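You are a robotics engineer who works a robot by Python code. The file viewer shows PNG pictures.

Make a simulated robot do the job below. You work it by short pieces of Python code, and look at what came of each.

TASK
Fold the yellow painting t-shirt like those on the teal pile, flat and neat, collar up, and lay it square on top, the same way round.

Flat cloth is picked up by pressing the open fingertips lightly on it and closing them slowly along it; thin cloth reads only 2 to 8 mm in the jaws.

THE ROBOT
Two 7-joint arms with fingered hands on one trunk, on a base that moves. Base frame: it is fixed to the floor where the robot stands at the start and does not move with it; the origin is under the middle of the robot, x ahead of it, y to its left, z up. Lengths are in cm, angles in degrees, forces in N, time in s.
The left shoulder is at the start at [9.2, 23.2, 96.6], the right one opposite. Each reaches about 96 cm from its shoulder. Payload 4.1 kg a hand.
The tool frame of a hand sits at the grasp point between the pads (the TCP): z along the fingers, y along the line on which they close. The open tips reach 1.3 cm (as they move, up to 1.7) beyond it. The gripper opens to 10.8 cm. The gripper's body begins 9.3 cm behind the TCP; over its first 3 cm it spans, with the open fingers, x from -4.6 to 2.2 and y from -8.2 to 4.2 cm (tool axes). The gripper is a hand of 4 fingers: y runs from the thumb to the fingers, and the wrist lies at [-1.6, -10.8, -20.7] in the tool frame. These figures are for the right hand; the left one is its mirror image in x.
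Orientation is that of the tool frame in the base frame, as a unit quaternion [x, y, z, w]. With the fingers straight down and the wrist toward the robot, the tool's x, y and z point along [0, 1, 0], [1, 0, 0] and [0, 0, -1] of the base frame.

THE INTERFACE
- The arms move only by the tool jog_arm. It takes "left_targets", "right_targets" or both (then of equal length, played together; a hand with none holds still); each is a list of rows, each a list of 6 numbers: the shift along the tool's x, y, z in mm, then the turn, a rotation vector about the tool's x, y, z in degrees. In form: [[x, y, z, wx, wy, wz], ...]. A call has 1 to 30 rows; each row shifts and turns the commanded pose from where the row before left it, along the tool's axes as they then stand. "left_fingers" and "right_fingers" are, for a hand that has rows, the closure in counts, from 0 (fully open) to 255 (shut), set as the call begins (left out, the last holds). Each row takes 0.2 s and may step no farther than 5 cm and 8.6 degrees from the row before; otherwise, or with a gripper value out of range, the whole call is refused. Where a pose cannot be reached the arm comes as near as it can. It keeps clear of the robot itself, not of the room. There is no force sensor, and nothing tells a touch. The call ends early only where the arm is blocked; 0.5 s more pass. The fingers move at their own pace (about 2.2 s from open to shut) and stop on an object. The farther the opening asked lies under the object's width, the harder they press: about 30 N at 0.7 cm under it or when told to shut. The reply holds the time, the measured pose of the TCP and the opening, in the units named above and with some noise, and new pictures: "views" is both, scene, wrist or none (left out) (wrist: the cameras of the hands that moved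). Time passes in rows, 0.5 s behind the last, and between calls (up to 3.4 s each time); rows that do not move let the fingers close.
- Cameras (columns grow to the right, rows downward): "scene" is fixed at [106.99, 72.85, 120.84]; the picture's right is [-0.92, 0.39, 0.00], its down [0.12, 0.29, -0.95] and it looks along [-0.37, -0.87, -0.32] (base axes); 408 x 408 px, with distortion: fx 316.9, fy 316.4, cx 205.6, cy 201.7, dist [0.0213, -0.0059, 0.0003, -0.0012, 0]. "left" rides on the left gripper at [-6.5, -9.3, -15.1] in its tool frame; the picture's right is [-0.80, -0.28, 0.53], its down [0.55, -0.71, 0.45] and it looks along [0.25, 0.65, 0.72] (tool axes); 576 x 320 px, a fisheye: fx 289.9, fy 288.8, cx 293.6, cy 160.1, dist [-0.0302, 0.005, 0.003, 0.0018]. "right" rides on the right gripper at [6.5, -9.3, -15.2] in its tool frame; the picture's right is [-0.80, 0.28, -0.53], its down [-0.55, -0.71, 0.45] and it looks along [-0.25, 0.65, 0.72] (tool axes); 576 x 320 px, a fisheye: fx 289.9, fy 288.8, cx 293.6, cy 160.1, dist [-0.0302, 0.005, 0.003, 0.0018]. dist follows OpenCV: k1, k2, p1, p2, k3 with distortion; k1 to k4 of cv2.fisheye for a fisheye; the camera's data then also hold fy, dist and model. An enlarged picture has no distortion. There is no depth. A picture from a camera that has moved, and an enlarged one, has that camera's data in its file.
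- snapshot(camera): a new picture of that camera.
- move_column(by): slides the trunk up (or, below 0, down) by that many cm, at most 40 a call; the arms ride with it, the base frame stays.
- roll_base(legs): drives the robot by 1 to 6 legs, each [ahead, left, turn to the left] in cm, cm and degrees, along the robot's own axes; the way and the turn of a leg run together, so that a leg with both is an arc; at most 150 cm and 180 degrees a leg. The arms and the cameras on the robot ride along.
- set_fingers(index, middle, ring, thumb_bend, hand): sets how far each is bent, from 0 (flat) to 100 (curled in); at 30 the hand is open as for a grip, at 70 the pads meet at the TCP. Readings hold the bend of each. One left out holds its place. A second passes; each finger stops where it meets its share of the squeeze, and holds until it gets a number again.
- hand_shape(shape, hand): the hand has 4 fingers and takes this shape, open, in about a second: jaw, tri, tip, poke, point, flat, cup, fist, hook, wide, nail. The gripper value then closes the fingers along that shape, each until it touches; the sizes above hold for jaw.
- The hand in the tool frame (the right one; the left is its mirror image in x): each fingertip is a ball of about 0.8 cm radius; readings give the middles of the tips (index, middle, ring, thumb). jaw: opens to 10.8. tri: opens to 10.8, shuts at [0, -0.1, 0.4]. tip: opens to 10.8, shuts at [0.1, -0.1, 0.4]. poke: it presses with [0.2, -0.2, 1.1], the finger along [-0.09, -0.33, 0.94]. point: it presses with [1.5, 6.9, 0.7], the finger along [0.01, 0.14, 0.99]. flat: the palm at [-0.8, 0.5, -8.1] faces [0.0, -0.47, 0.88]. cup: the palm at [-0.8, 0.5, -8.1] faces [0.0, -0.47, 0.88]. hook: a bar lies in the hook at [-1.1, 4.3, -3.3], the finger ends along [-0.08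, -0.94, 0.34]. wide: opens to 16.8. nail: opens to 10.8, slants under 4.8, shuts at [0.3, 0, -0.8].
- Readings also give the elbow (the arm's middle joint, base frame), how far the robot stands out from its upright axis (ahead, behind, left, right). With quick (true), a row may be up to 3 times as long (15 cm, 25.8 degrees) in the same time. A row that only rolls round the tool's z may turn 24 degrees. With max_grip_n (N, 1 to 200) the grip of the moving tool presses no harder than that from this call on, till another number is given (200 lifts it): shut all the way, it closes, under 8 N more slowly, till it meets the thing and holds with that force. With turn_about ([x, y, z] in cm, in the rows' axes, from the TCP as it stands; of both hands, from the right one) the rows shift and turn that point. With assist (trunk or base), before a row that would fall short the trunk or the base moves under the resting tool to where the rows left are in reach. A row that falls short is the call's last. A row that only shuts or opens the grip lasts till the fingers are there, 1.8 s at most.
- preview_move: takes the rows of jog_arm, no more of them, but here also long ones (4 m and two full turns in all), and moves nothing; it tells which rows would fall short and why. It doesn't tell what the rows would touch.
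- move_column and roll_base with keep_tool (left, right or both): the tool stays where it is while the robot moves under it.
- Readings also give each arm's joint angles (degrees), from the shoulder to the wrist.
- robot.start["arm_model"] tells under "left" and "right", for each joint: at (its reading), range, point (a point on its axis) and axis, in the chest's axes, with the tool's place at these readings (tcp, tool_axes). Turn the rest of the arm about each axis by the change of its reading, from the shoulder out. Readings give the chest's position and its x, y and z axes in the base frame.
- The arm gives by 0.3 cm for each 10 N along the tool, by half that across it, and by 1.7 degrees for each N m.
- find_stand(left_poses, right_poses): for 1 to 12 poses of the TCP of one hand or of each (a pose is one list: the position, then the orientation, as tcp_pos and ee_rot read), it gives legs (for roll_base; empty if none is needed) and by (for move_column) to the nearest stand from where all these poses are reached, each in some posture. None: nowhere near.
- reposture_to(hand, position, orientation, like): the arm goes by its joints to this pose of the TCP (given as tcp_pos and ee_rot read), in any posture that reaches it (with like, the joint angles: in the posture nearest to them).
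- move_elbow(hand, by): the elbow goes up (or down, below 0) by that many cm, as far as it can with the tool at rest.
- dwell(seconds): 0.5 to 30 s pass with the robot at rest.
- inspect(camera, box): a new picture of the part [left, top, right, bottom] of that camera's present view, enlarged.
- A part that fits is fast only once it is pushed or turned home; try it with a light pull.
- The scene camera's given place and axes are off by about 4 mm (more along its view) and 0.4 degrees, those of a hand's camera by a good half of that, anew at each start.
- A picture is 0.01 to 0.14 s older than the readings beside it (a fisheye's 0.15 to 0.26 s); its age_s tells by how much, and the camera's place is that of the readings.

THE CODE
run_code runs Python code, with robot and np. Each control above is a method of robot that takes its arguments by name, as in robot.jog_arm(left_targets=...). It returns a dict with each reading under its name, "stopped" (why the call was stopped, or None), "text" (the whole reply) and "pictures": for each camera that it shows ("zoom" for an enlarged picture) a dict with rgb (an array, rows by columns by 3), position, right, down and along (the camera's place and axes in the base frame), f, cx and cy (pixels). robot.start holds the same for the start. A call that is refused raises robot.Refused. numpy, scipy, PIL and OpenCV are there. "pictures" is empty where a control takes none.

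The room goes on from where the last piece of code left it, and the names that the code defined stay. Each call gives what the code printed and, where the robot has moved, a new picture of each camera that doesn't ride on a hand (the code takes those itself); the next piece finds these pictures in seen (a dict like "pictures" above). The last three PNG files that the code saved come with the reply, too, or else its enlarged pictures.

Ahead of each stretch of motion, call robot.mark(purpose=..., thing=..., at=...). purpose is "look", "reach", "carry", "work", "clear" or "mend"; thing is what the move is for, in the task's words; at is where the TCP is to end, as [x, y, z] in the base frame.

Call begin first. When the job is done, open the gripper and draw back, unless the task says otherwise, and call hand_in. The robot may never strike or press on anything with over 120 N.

Request:
begin()

```text
The code runs in /workdir/runs/start0.
clock: 0.0
left_tcp_pos: [51.4, 24.84, 110.62]
left_ee_rot: [0.708, 0.706, -0.001, -0.001]
left_finger_gap: 10.79
left_shape: jaw
left_bend: [30.0, 30.0, 30.0, 30.0]
left_fingertips: [[-0.98, 6.09, 0.37], [1.02, 6.17, 0.47], [2.83, 6.19, 0.0], [0.76, -6.1, 0.25]]
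left_joint angles: [93.0, 73.2, -33.8, 100.8, -93.3, 110.1, -133.1]
left_elbow: [31.79, 51.51, 109.24]
right_tcp_pos: [53.66, -16.32, 106.95]
right_ee_rot: [0.707, 0.708, -0.001, -0.001]
right_finger_gap: 10.76
right_shape: jaw
right_bend: [30.0, 30.0, 30.0, 30.0]
right_fingertips: [[0.97, 6.07, 0.47], [-0.98, 6.18, 0.34], [-2.79, 6.22, 0.07], [-0.66, -6.04, 0.23]]
right_joint angles: [97.1, 63.5, -42.4, 102.5, -97.0, 106.7, -122.6]
right_elbow: [36.76, -46.56, 110.16]
trunk travel left (down, up): [-45.0, 49.0]
robot x, y, heading: [-0.11, -0.19, -0.1]
stands out: [61.9, 28.9, 59.7, 54.6]
chest position: [0.26, 0.05, 96.4]
chest axes: [[1.0, 0.0, -0.0038], [0.0, 1.0, -0.0003], [0.0038, 0.0003, 1.0]]
at 0 s; pictures: scene
```

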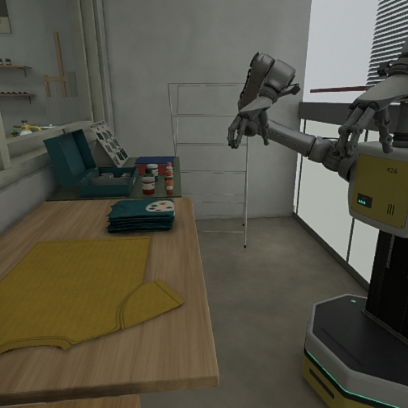

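```python
from PIL import Image
import cv2
print(robot.start.keys())
p=robot.start['pictures']['scene']; print({k:v for k,v in p.items() if k!='rgb'})
def save(p,n,s=1):
    im=Image.fromarray(p['rgb'])
    if s!=1: im=im.resize((int(im.width*s),int(im.height*s)),Image.BICUBIC)
    im.save(n)
z=robot.inspect(camera='scene',box=[0,180,230,410]); print(z['text']); Z1=z['pictures']['zoom']; save(Z1,'z1.png');print({k:v for k,v in Z1.items() if k!='rgb'},Z1['rgb'].shape)
l=robot.snapshot(camera='left')['pictures']['left']; r=robot.snapshot(camera='right')['pictures']['right']
save(l,'l.png',2);save(r,'r.png',2)
print({k:v for k,v in l.items() if k!='rgb'})
print(robot.start['arm_model'])
```

```text
dict_keys(['stopped', 'text', 'clock', 'left_tcp_pos', 'left_ee_rot', 'left_finger_gap', 'left_shape', 'left_bend', 'left_fingertips', 'left_joint angles', 'left_elbow', 'right_tcp_pos', 'right_ee_rot', 'right_finger_gap', 'right_shape', 'right_bend', 'right_fingertips', 'right_joint angles', 'right_elbow', 'trunk travel left (down, up)', 'robot x, y, heading', 'stands out', 'chest position', 'chest axes', 'pictures', 'arm_model'])
{'position': array([106.99,  72.85, 120.84]), 'right': array([-0.9212,  0.389 ,  0.    ]), 'down': array([ 0.1231,  0.2915, -0.9486]), 'along': array([-0.369 , -0.8739, -0.3164]), 'f': 316.9, 'cx': 205.6, 'cy': 201.7, 'fy': 316.4, 'dist': array([ 0.0213, -0.0059,  0.0003, -0.0012,  0.    ]), 'model': 'radial', 'age_s': 0.059}
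Traceback (most recent call last):
  File "code1", line 10, in <module>
    z=robot.inspect(camera='scene',box=[0,180,230,410]); print(z['text']); Z1=z['pictures']['zoom']; save(Z1,'z1.png');print({k:v for k,v in Z1.items() if k!='rgb'},Z1['rgb'].shape)
Refused: 410 is not a number from 0 to 408
at 0 s; pictures: none, as the robot has not moved
```

```python
z=robot.inspect(camera='scene',box=[0,180,228,408]); print(z['text']); Z1=z['pictures']['zoom']; save(Z1,'z1.png');print({k:v for k,v in Z1.items() if k!='rgb'},Z1['rgb'].shape)
l=robot.snapshot(camera='left')['pictures']['left']; r=robot.snapshot(camera='right')['pictures']['right']
save(l,'l.png',2);save(r,'r.png',2)
print({k:v for k,v in l.items() if k!='rgb'})
print(robot.start['arm_model'])
```

```text
1.80 times; it has an f, cx and cy of its own
{'position': array([106.99,  72.85, 120.84]), 'right': array([-0.9212,  0.389 ,  0.    ]), 'down': array([ 0.1231,  0.2915, -0.9486]), 'along': array([-0.369 , -0.8739, -0.3164]), 'f': 570.4, 'cx': 366.9, 'cy': 39.1, 'age_s': 0.059} (408, 408, 3)
{'position': array([ 42.1 ,  18.44, 125.71]), 'right': array([-0.285, -0.798, -0.531]), 'down': array([-0.7074,  0.5489, -0.4452]), 'along': array([ 0.6468,  0.2487, -0.721 ]), 'f': 289.9, 'cx': 293.6, 'cy': 160.1, 'fy': 288.8, 'dist': array([-0.0302,  0.005 ,  0.003 ,  0.0018]), 'model': 'fisheye', 'age_s': 0.217}
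{'left': {'at': [93.02, 73.19, -33.78, 100.78, -93.33, 110.06, -133.1], 'range': [[-66.0, 170.0], [-23.0, 147.0], [-147.0, 147.0], [2.0, 144.0], [-164.0, 164.0], [-115.0, 115.0], [-172.0, 172.0]], 'point': [[6.65, 16.54, -1.94], [8.81, 23.22, 0.26], [15.21, 32.21, 3.42], [31.45, 51.47, 13.1], [36.61, 46.32, 21.37], [39.6, 26.47, 33.33], [42.93, 26.46, 28.96]], 'axis': [[0.0011, -0.9552, -0.2958], [-0.0564, -0.2954, 0.9537], [-0.5573, -0.7833, -0.2756], [0.7199, -0.2904, -0.6304], [-0.3022, 0.6865, -0.6614], [0.582, 0.6824, 0.4423], [-0.6055, 0.0006, 0.7958]], 'slides': [False, False, False, False, False, False, False], 'tcp': [50.52, 24.84, 12.69], 'tool_axes': [[0.0013, 1.0, 0.0003], [1.0, -0.0013, 0.0047], [0.0047, 0.0003, -1.0]]}, 'right': {'at': [97.08, 63.53, -42.44, 102.48, -97.02, 106.73, -122.55], 'range': [[-66.0, 170.0], [-23.0, 147.0], [-147.0, 147.0], [2.0, 144.0], [-164.0, 164.0], [-115.0, 115.0], [-172.0, 172.0]], 'point': [[6.65, -16.6, -1.95], [8.79, -23.23, 0.39], [16.65, -30.89, 3.81], [36.21, -46.6, 13.74], [41.06, -39.66, 20.81], [41.94, -18.04, 29.65], [45.27, -18.03, 25.28]], 'axis': [[-0.0011, -0.9554, 0.2952], [0.1269, -0.2929, -0.9477], [0.6839, -0.6661, 0.2975], [-0.6158, -0.3085, 0.725], [0.2341, 0.807, 0.5422], [-0.6714, 0.5375, -0.5102], [0.606, 0.0019, -0.7955]], 'slides': [False, False, False, False, False, False, False], 'tcp': [52.87, -16.38, 9.02], 'tool_axes': [[-0.0017, 1.0, 0.0011], [1.0, 0.0017, 0.0053], [0.0053, 0.0011, -1.0]]}}
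at 0 s; pictures: z1.png, l.png, r.png
```

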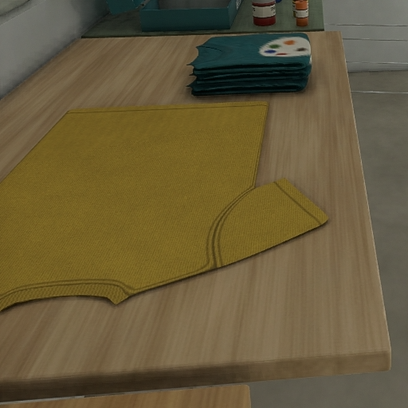

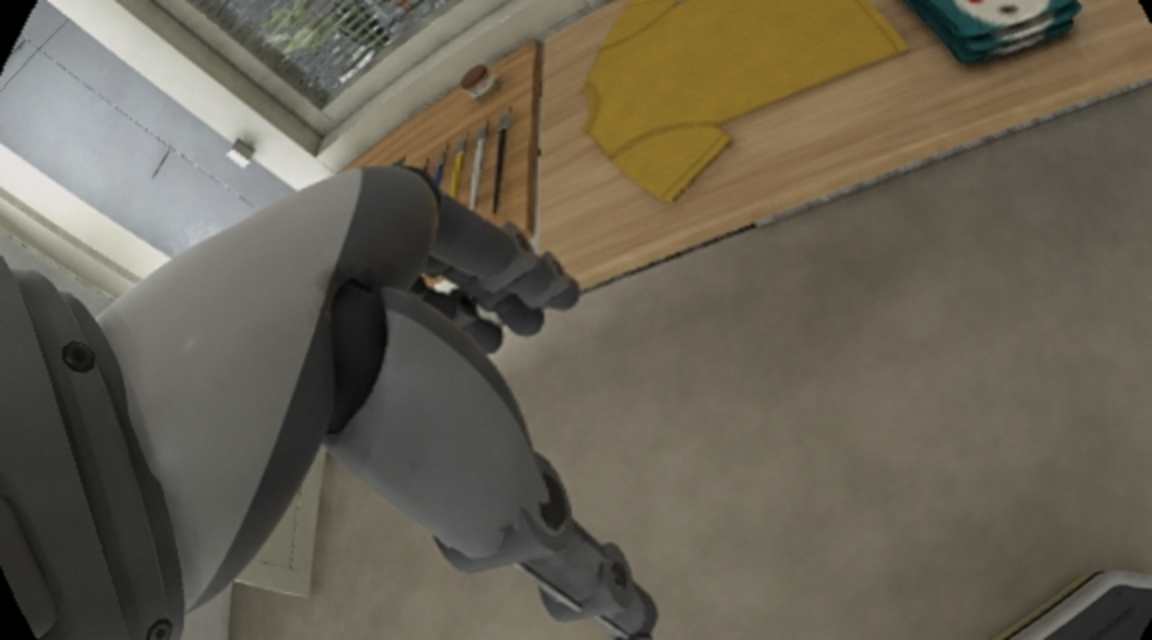

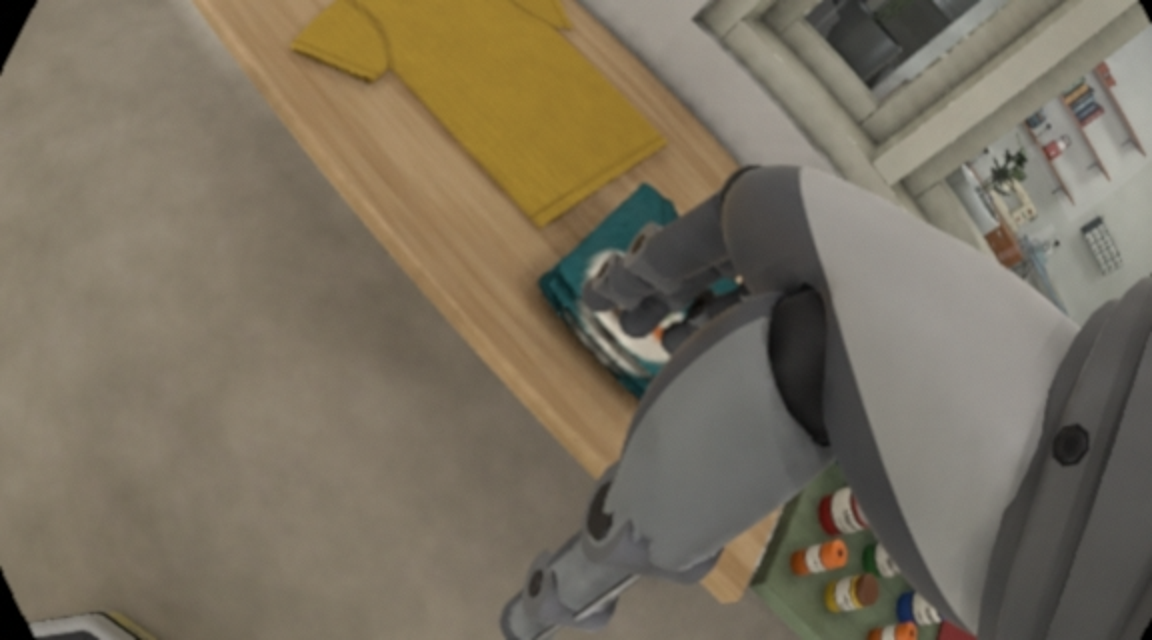

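```python
z=robot.inspect(camera='scene',box=[100,180,185,265]); Z2=z['pictures']['zoom']; save(Z2,'z2.png',2.5);print(z['text'])
z=robot.inspect(camera='right',box=[250,70,400,220]); Z3=z['pictures']['zoom']; save(Z3,'z3.png',2);print(z['text'],Z3['rgb'].shape)
z=robot.inspect(camera='left',box=[430,0,560,70]); Z4=z['pictures']['zoom']; save(Z4,'z4.png',2);print(z['text'],Z4['rgb'].shape)
print({k:v for k,v in Z3.items() if k!='rgb'})
print({k:v for k,v in r.items() if k!='rgb'})
```

```text
4.80 times; it has an f, cx and cy of its own
3.53 times; it has an f, cx and cy of its own (576, 576, 3)
1.76 times; it has an f, cx and cy of its own (576, 576, 3)
{'position': array([ 44.41,  -9.74, 122.16]), 'right': array([ 0.2854, -0.7981,  0.5307]), 'down': array([-0.7052, -0.5498, -0.4477]), 'along': array([ 0.6491, -0.2464, -0.7197]), 'f': 1022.8, 'cx': 162.9, 'cy': 349.0, 'age_s': 0.185}
{'position': array([ 44.41,  -9.74, 122.16]), 'right': array([ 0.2854, -0.7981,  0.5307]), 'down': array([-0.7052, -0.5498, -0.4477]), 'along': array([ 0.6491, -0.2464, -0.7197]), 'f': 289.9, 'cx': 293.6, 'cy': 160.1, 'fy': 288.8, 'dist': array([-0.0302,  0.005 ,  0.003 ,  0.0018]), 'model': 'fisheye', 'age_s': 0.185}
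at 0 s; pictures: z2.png, z3.png, z4.png
```

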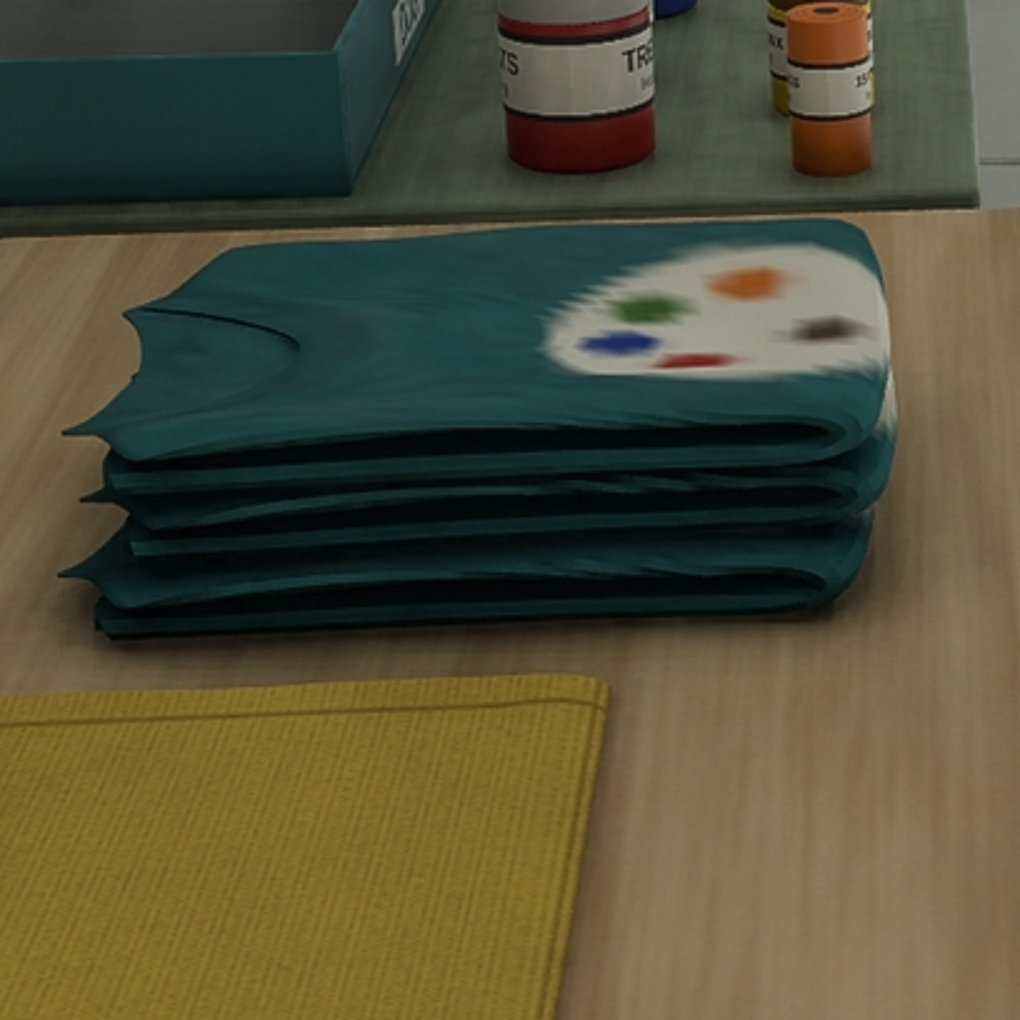

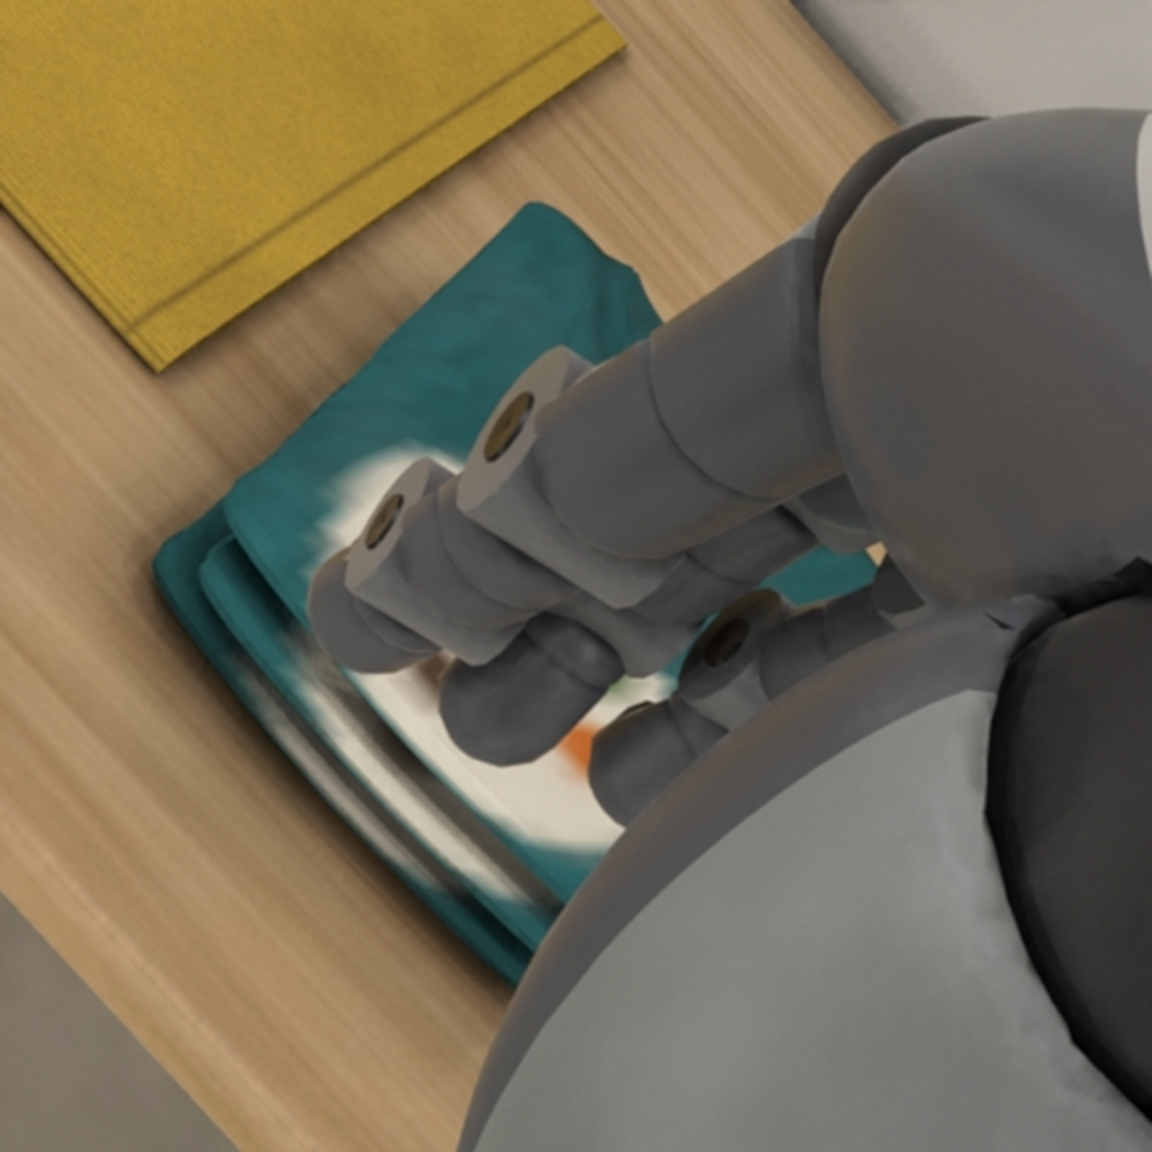

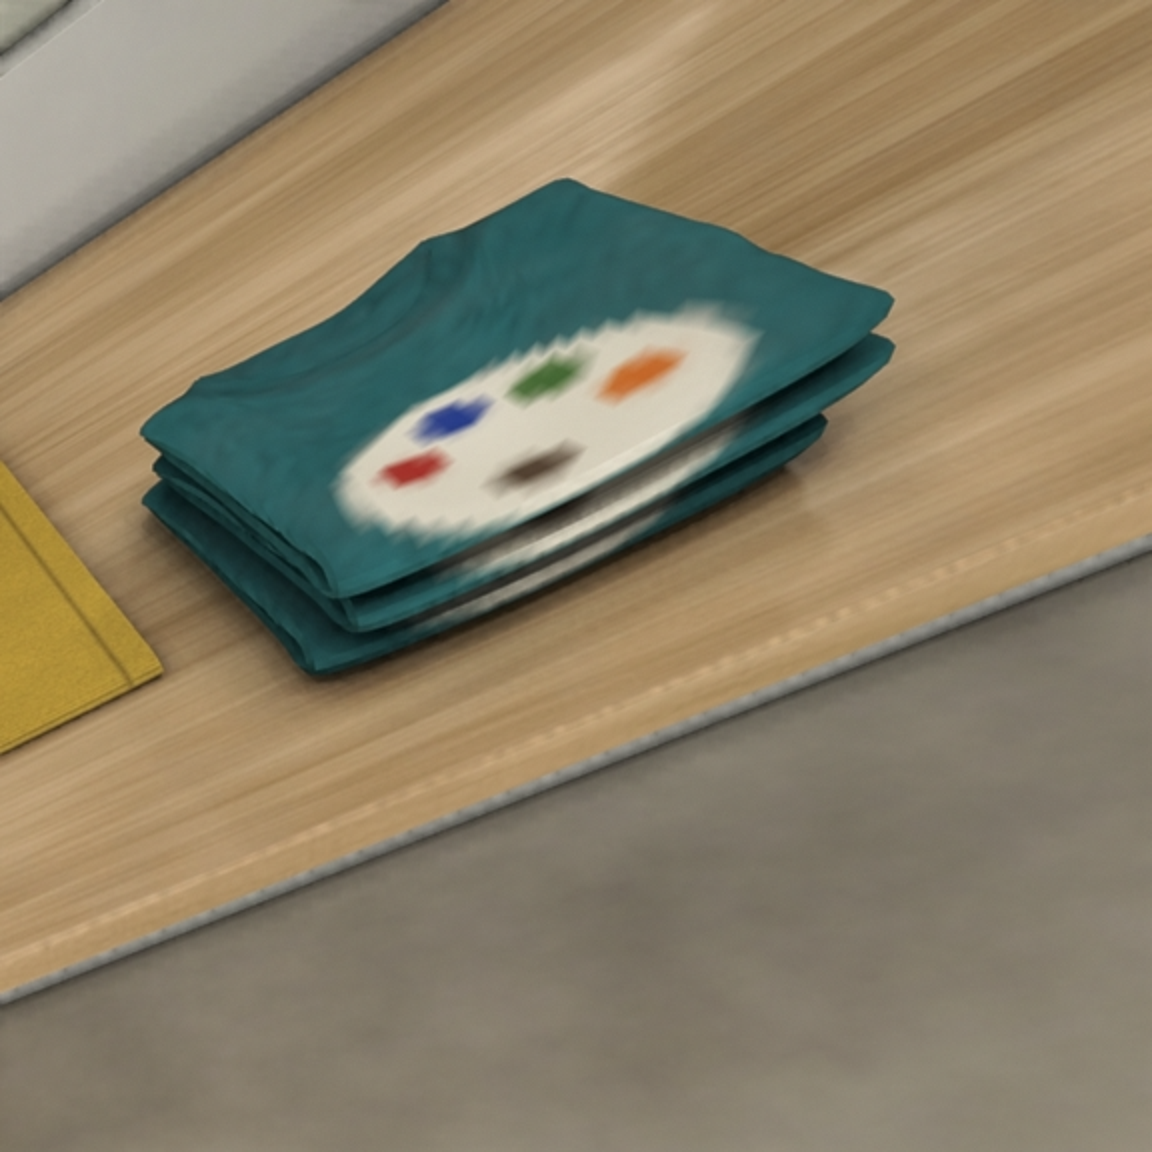

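```python
from scipy.spatial.transform import Rotation as Rot
def ray(p,u,v):
    f=p['f'];fy=p.get('fy',f);m=p.get('model')
    K=np.array([[f,0,p['cx']],[0,fy,p['cy']],[0,0,1.]])
    pt=np.array([[[u,v]]],float)
    if m=='fisheye': x,y=cv2.fisheye.undistortPoints(pt,K,np.array(p['dist'],float))[0,0]
    elif m=='radial': x,y=cv2.undistortPoints(pt,K,np.array(p['dist'],float))[0,0]
    else: x,y=(u-p['cx'])/f,(v-p['cy'])/f
    d=x*p['right']+y*p['down']+p['along']; return np.array(p['position'],float),d/np.linalg.norm(d)
def onz(p,u,v,z):
    o,d=ray(p,u,v); return o+d*(z-o[2])/d[2]
def tri(*obs):
    A=np.zeros((3,3));b=np.zeros(3);rs=[ray(*o) for o in obs]
    for o,d in rs:
        M=np.eye(3)-np.outer(d,d);A+=M;b+=M@o
    X=np.linalg.solve(A,b)
    return X.round(2),[round(float(np.linalg.norm(np.cross(X-o,d))),2) for o,d in rs]
def proj(p,P):
    P=np.asarray(P,float);Q=P-p['position']
    x=Q@p['right'];y=Q@p['down'];z=Q@p['along']
    f=p['f'];fy=p.get('fy',f);m=p.get('model')
    if m=='fisheye':
        rr=np.hypot(x,y);th=np.arctan2(rr,z);k=p['dist']
        td=th*(1+k[0]*th**2+k[1]*th**4+k[2]*th**6+k[3]*th**8);s=td/np.maximum(rr,1e-9)
        a=x*s;b=y*s;bad=th>1.4
    else:
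        bad=z<1e-3;z=np.maximum(z,1e-3);a=x/z;b=y/z
        if m=='radial':
            k=p['dist'];r2=a*a+b*b;s=1+k[0]*r2+k[1]*r2*r2+k[4]*r2**3;bad=bad|(r2>1.5)
            a,b=a*s+2*k[2]*a*b+k[3]*(r2+2*a*a),b*s+k[2]*(r2+2*b*b)+2*k[3]*a*b
    return np.where(bad,-1e3,a*f+p['cx']),np.where(bad,-1e3,b*fy+p['cy'])
def ortho(p,z,xr=(50,135),yr=(-60,60),s=9,grid=True):
    # image: up = +x, left = +y
    xs=np.arange(xr[1],xr[0],-1/s);ys=np.arange(yr[1],yr[0],-1/s)
    X,Y=np.meshgrid(xs,ys,indexing='ij');P=np.stack([X,Y,np.full_like(X,z)],-1)
    u,v=proj(p,P);im=cv2.remap(p['rgb'],u.astype(np.float32),v.astype(np.float32),cv2.INTER_CUBIC)
    if grid: im=addgrid(im,xr,yr,s)
    return im
def addgrid(im,xr,yr,s,st=10):
    im=im.copy();ov=im.copy()
    for x in range(int(np.ceil(xr[0]/st))*st,int(xr[1])+1,st):
        q=int(round((xr[1]-x)*s));cv2.line(ov,(0,q),(im.shape[1],q),(255,255,255),1);cv2.putText(im,str(x),(2,q-2),0,.45,(255,0,0),1);cv2.putText(ov,str(x),(2,q-2),0,.45,(255,0,0),1)
    for y in range(int(np.ceil(yr[0]/st))*st,int(yr[1])+1,st):
        q=int(round((yr[1]-y)*s));cv2.line(ov,(q,0),(q,im.shape[0]),(255,255,255),1);cv2.putText(im,str(y),(q+2,12),0,.45,(255,0,0),1);cv2.putText(ov,str(y),(q+2,12),0,.45,(255,0,0),1)
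    return cv2.addWeighted(im,.65,ov,.35,0)
def sv(a,n): Image.fromarray(a).save(n)
print('near hem corner',tri((Z2,610/2.5,683/2.5),(Z3,158/2,372/2),(Z4,162/2,671/2)))
print('near hem corner',tri((Z2,610/2.5,683/2.5),(Z3,158/2,372/2)),tri((Z3,158/2,372/2),(Z4,162/2,671/2)))
print('far hem corner',tri((Z1,68,111),(Z3,627/2,45/2)))
print('sleeve a',tri((Z1,328,219),(l,671/2,201/2),(r,291/2,46/2)))
print('sleeve b',tri((Z1,286,180),(l,732/2,141/2),(r,372/2,81/2)))
print('table corner',tri((Z1,341,33),(r,732/2,603/2)))
```

```text
near hem corner (array([ 88.37, -15.13,  80.67]), [0.73, 0.27, 0.47])
near hem corner (array([ 88.26, -15.1 ,  80.44]), [0.49, 0.49]) (array([ 88.62, -15.32,  80.88]), [0.12, 0.12])
far hem corner (array([119.4 , -25.  ,  80.57]), [0.72, 0.72])
sleeve a (array([89.78, 19.77, 80.98]), [0.5, 0.42, 0.32])
sleeve b (array([92.15,  9.71, 80.95]), [0.69, 0.31, 0.41])
table corner (array([ 62.07, -50.23,  79.  ]), [0.36, 0.36])
at 0 s; pictures: none, as the robot has not moved
```

```python
S0=robot.snapshot(camera='scene')['pictures']['scene']
xr=(55,155);yr=(-65,55)
sv(ortho(S0,80.7,xr,yr,8),'a.png');sv(ortho(l,80.7,xr,yr,8),'b.png');sv(ortho(r,80.7,xr,yr,8),'c.png')
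```

```text
at 0 s; pictures: a.png, b.png, c.png
```

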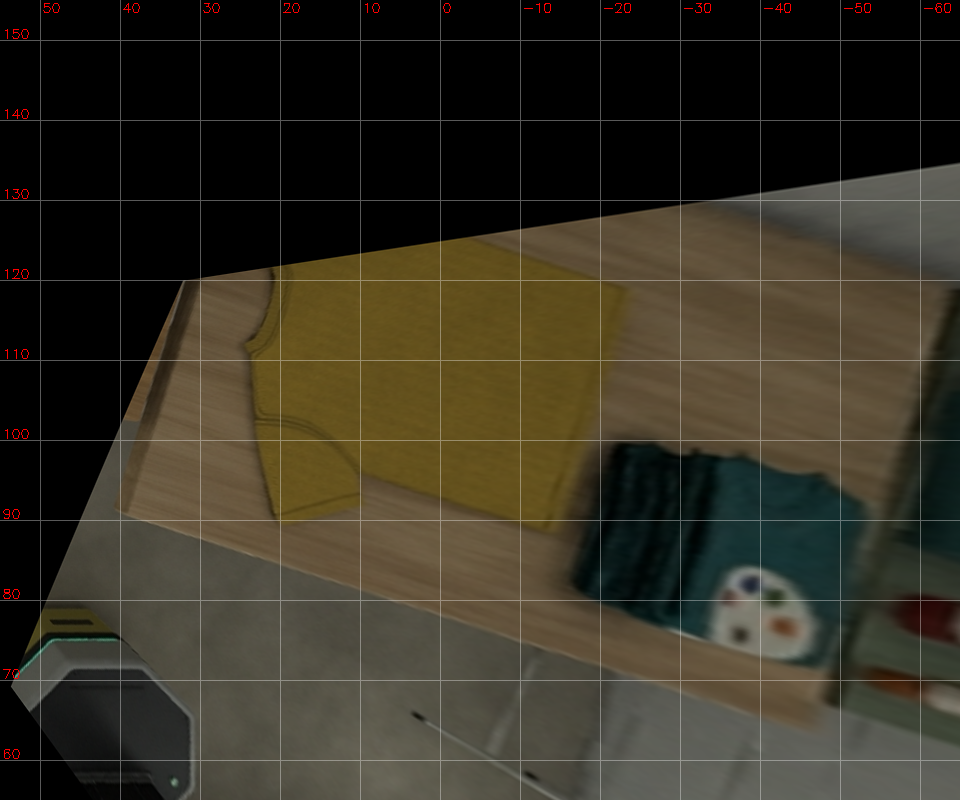

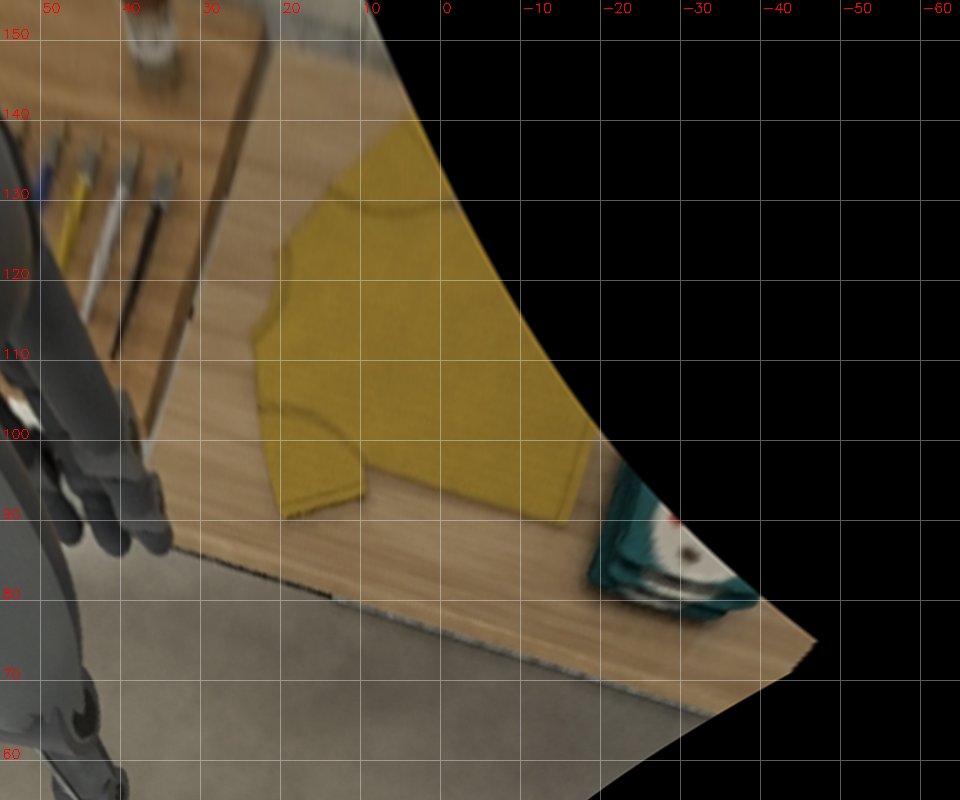

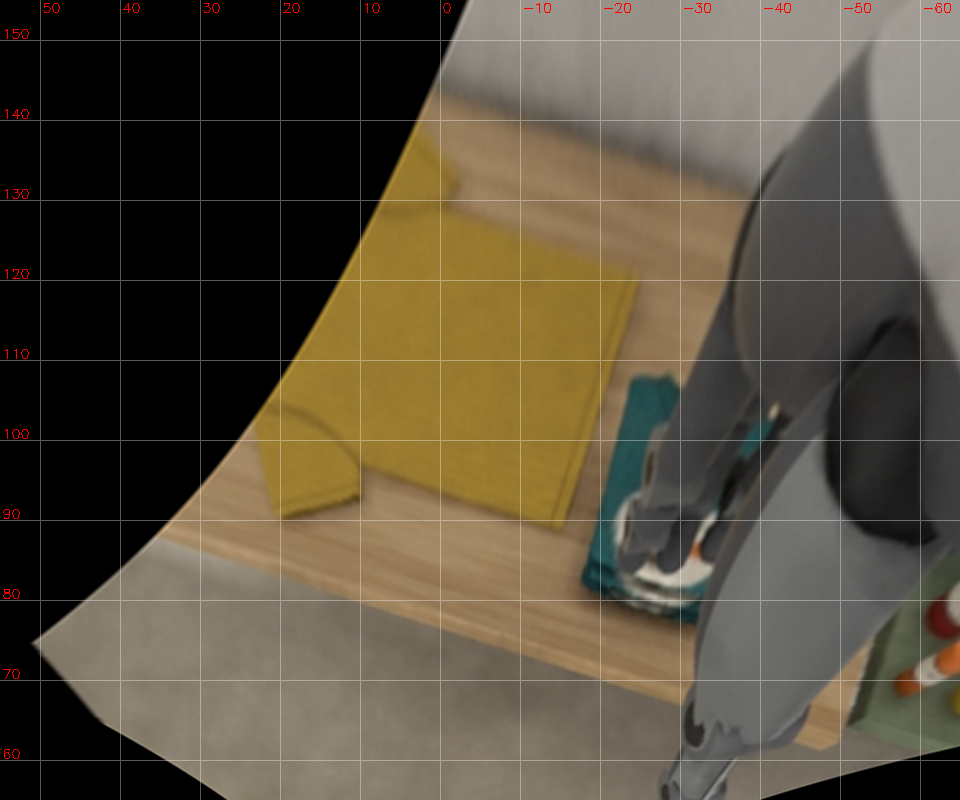

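```python
TH=np.radians(-17.0)
def setframe(th):
    global TH,RT,EU,EV
    TH=th;RT=Rot.from_euler('z',th).as_matrix();EU=RT[:,0];EV=RT[:,1]
setframe(TH)
def T2B(P): return np.asarray(P,float)@RT.T
def B2T(P): return np.asarray(P,float)@RT
def orthoT(ps,z,ur=(68,142),vr=(-35,70),s=10,grid=True,st=5):
    if isinstance(ps,dict): ps=[ps]
    us=ur[1]-np.arange(int((ur[1]-ur[0])*s))/s;vs=vr[1]-np.arange(int((vr[1]-vr[0])*s))/s
    U,V=np.meshgrid(us,vs,indexing='ij');P=T2B(np.stack([U,V,np.full_like(U,z)],-1))
    out=np.zeros(U.shape+(3,),np.uint8)
    for p in ps:
        u,v=proj(p,P);h,w=p['rgb'].shape[:2];m=(u>=1)&(u<w-2)&(v>=1)&(v<h-2)
        im=cv2.remap(p['rgb'],u.astype(np.float32),v.astype(np.float32),cv2.INTER_CUBIC);out[m]=im[m]
    if grid: out=addgrid(out,ur,vr,s,st)
    return out
def zoom(cam,box): return robot.inspect(camera=cam,box=[int(b) for b in box])['pictures']['zoom']
ZL=[l]+[zoom('left',b) for b in ([270,0,400,130],[350,0,480,130],[430,0,560,130])]
ZR=[r]+[zoom('right',b) for b in ([130,0,260,130],[220,0,350,130],[250,70,400,220])]
ZS=[S0]+[zoom('scene',b) for b in ([0,280,110,390],[90,270,200,380],[0,200,110,310],[90,185,200,295])]
sv(orthoT(ZL,80.7),'a.png');sv(orthoT(ZR,80.7),'b.png');sv(orthoT(ZS,80.7),'c.png')
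```

```text
at 0 s; pictures: a.png, b.png, c.png
```

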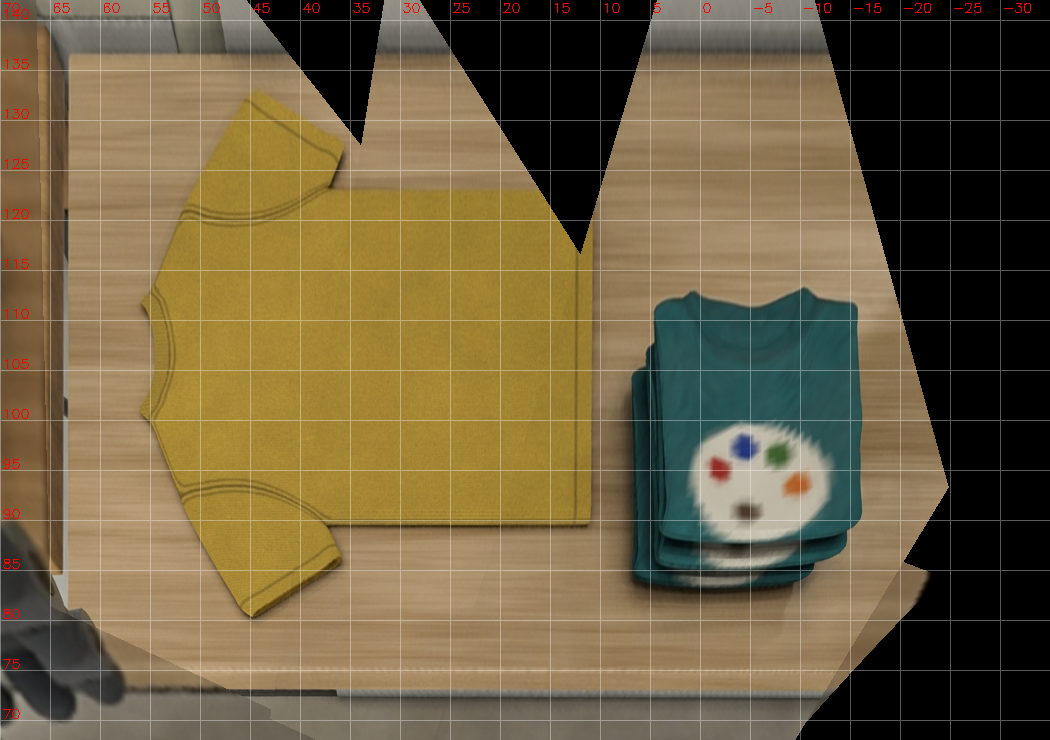

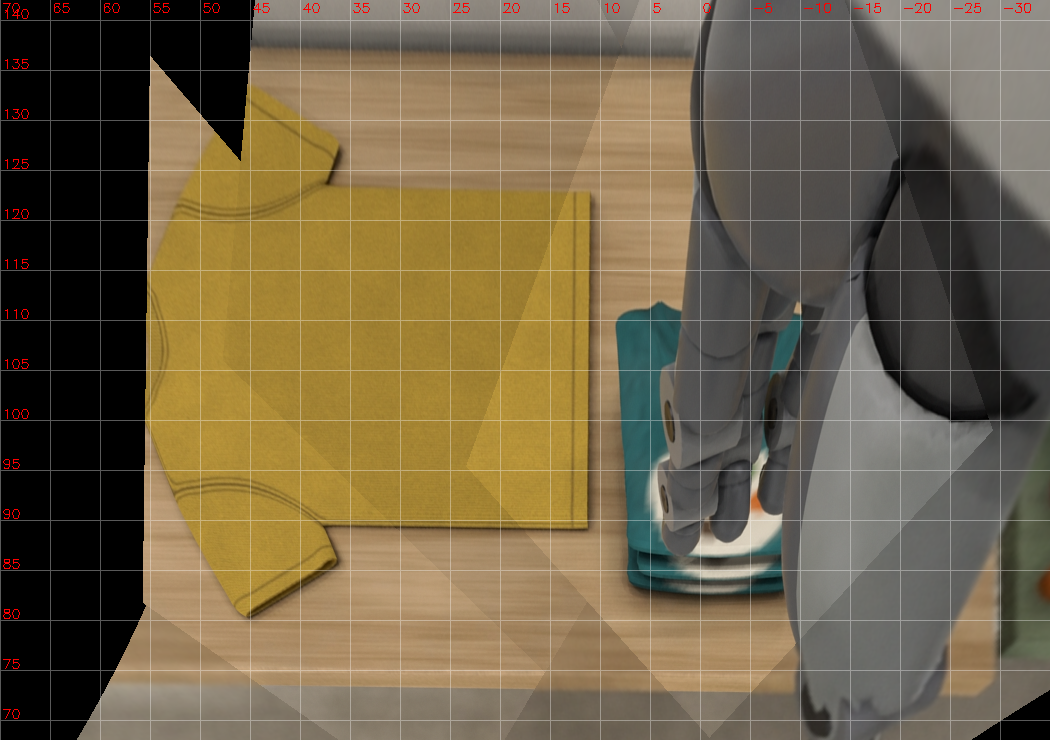

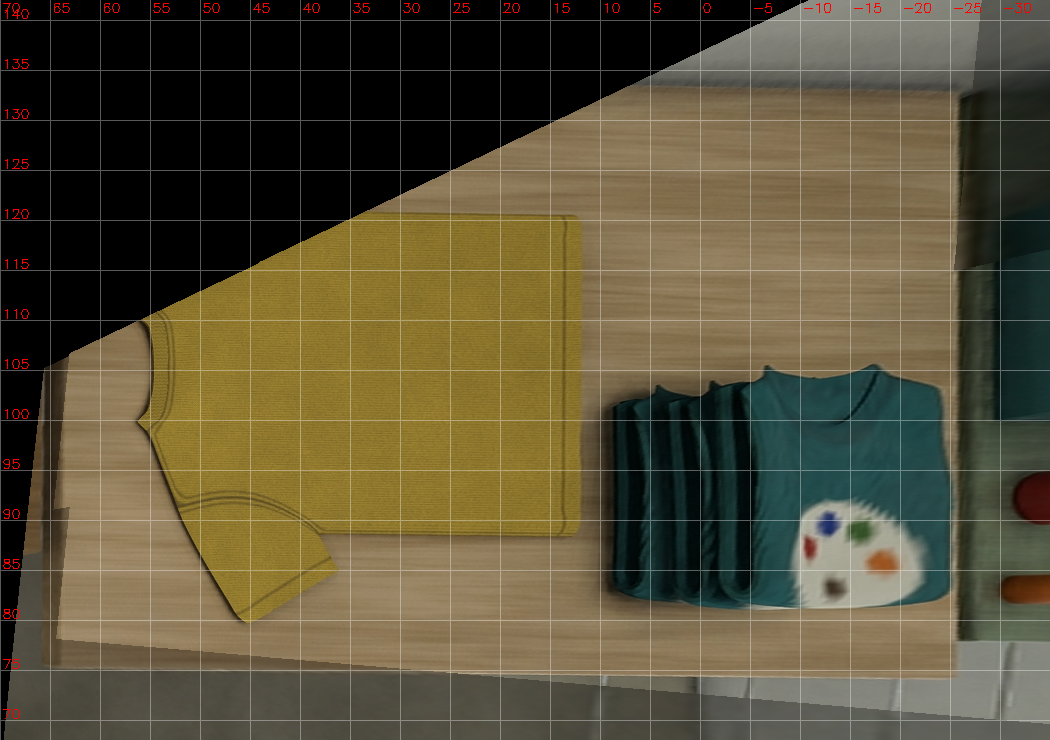

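```python
from scipy.optimize import least_squares
def o2p(c,rw,z=80.7): return T2B([142-rw/10,70-c/10,z])
F={'L':dict(nh=(591,525),sa=(251,616),sb=(342,560),na=(329,524),ns=(182,497),nn=(140,413),fs=(183,208),fa=(329,188),fb=(343,148),fsa=(256,91),fn=(140,303)),
'R':dict(nh=(587,528),fh=(591,193),sa=(247,616),sb=(337,561),na=(324,524),ns=(175,496),fa=(326,185),fb=(339,147),fs=(178,203)),
'S':dict(nh=(578,535),fh=(581,216),sa=(245,622),sb=(338,568),na=(323,531),ns=(177,510),nn=(137,422))}
PF={'L':dict(blue=(744,447),green=(778,455),orange=(797,484),brown=(747,512),red=(719,468),t1=(693,291),t2=(805,288)),
'S':dict(blue=(829,524),green=(860,531),orange=(882,563),brown=(834,588),red=(810,548),t1=(767,366),t2=(877,364)),
'R':dict(t1=(660,302))}
CP={'L':l['position'],'R':r['position'],'S':S0['position']}
names=sorted({k for c in F.values() for k in c}); pn=list(PF['L'])
def res(x):
    out=[];z=x[18];pts={n:np.r_[x[19+2*i:21+2*i],z] for i,n in enumerate(names)};o=19+2*len(names)
    pts.update({n:x[o+3*i:o+3*i+3] for i,n in enumerate(pn)})
    for j,c in enumerate('LRS'):
        dp=x[6*j:6*j+3];dr=x[6*j+3:6*j+6];sp,sr=((.4,.4) if c=='S' else (.22,.22))
        out+=list(dp/sp*1.3)+list(dr/sr*1.3)
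        for n,q in {**F[c],**PF[c]}.items():
            d=o2p(*q)-CP[c];d=Rot.from_rotvec(np.radians(dr)).apply(d/np.linalg.norm(d))
            out+=list(np.cross(pts[n]-CP[c]-dp,d)/.12)
    return np.array(out)
x0=np.r_[np.zeros(18),80.7,np.concatenate([o2p(*(F['L'].get(n) or F['R'][n]))[:2] for n in names]),np.concatenate([o2p(*PF['L'][n],87) for n in pn])]
so=least_squares(res,x0);x=so.x;cov=np.linalg.inv(so.jac.T@so.jac)
print(x[:18].reshape(3,6).round(2),x[18],cov[18,18]**.5,so.cost)
for i,n in enumerate(names):print(n,B2T(np.r_[x[19+2*i:21+2*i],x[18]]).round(1))
o=19+2*len(names)
for i,n in enumerate(pn):print(n,B2T(x[o+3*i:o+3*i+3]).round(1))
XB=x.copy()
z=zoom('scene',[120,270,190,340]);save(z,'a.png',2)
z=zoom('scene',[0,310,90,400]);save(z,'b.png',2)
z=zoom('right',[135,0,205,70]);save(z,'c.png',1.5)
```

```text
[[-0.08  0.02 -0.04  0.21  0.01 -0.16]
 [ 0.09 -0.02 -0.07 -0.01  0.15  0.06]
 [-0.05 -0.01  0.36 -0.36  0.09  0.14]] 81.17154858130307 0.2416774118772012 14.66294835645504
fa [122.   36.9  81.2]
fb [125.8  35.5  81.2]
fh [121.1  10.8  81.2]
fn [110.7  55.6  81.2]
fs [120.2  51.3  81.2]
fsa [131.5  44.1  81.2]
na [88.9 37.1 81.2]
nh [88.6 11.2 81.2]
nn [100.   55.8  81.2]
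ns [91.4 51.6 81.2]
sa [79.8 44.8 81.2]
sb [85.3 35.7 81.2]
blue [88.8  0.1 86.4]
green [88.2 -2.9 86.3]
orange [85.4 -4.3 86.5]
brown [83.2 -0.1 86.5]
red [86.7  2.5 86.7]
t1 [103.2   4.1  85.9]
t2 [103.3  -5.6  86. ]
at 0 s; pictures: a.png, b.png, c.png
```

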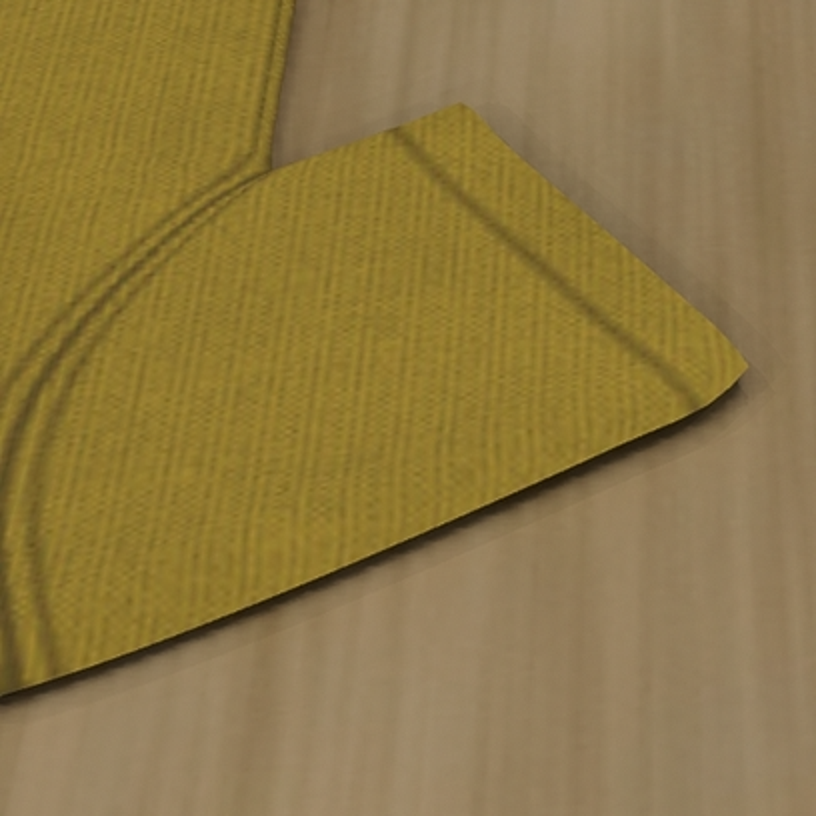

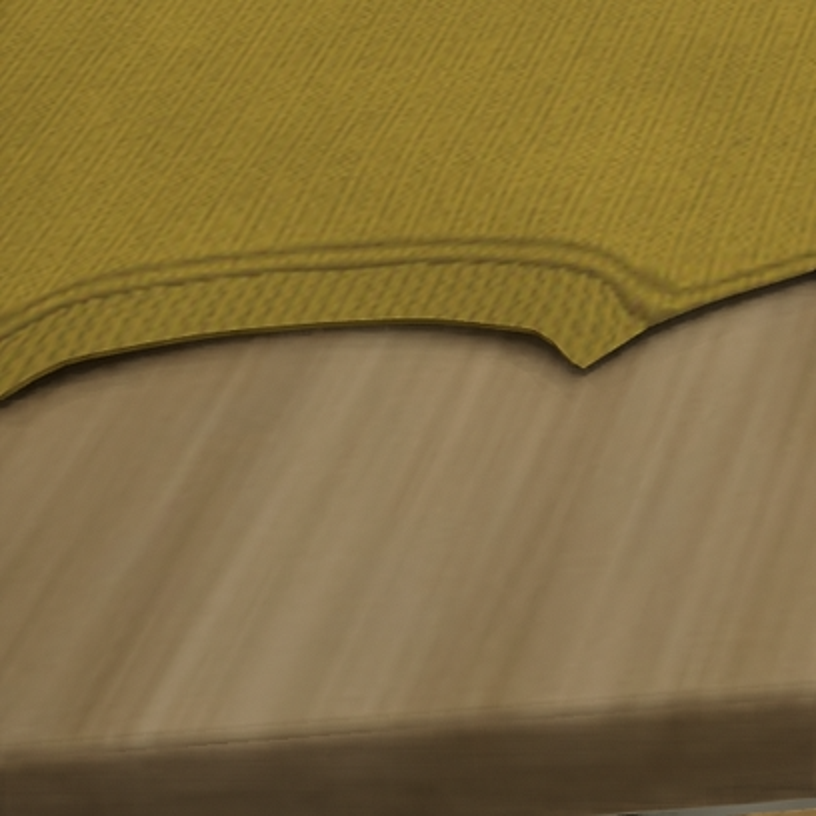

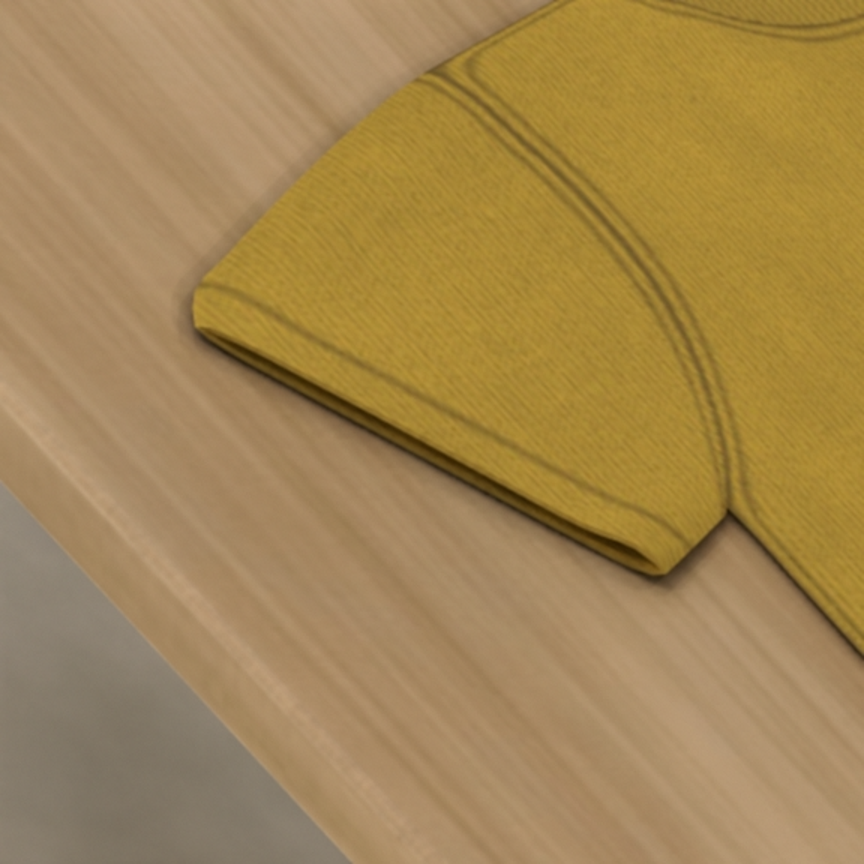

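```python
def corr(p,dp,dr):
    q=dict(p);R=Rot.from_rotvec(np.radians(dr));q['position']=p['position']+dp
    for k in('right','down','along'):q[k]=R.apply(p[k])
    return q
cL=lambda p:corr(p,XB[0:3],XB[3:6]);cR=lambda p:corr(p,XB[6:9],XB[9:12]);cS=lambda p:corr(p,XB[12:15],XB[15:18])
a=orthoT([cL(Z4)],86.3,(76,110),(-16,14),20);b=orthoT([cS(Z2)],86.3,(76,110),(-16,14),20)
sv(np.hstack([a,b]),'a.png')
sv(np.hstack([orthoT([cL(p) for p in ZL],80.6,(68,142),(-35,70),7),orthoT([cS(p) for p in ZS],80.6,(68,142),(-35,70),7)]),'b.png')
save(S0,'c.png',2.5)
```

```text
at 0 s; pictures: a.png, b.png, c.png
```

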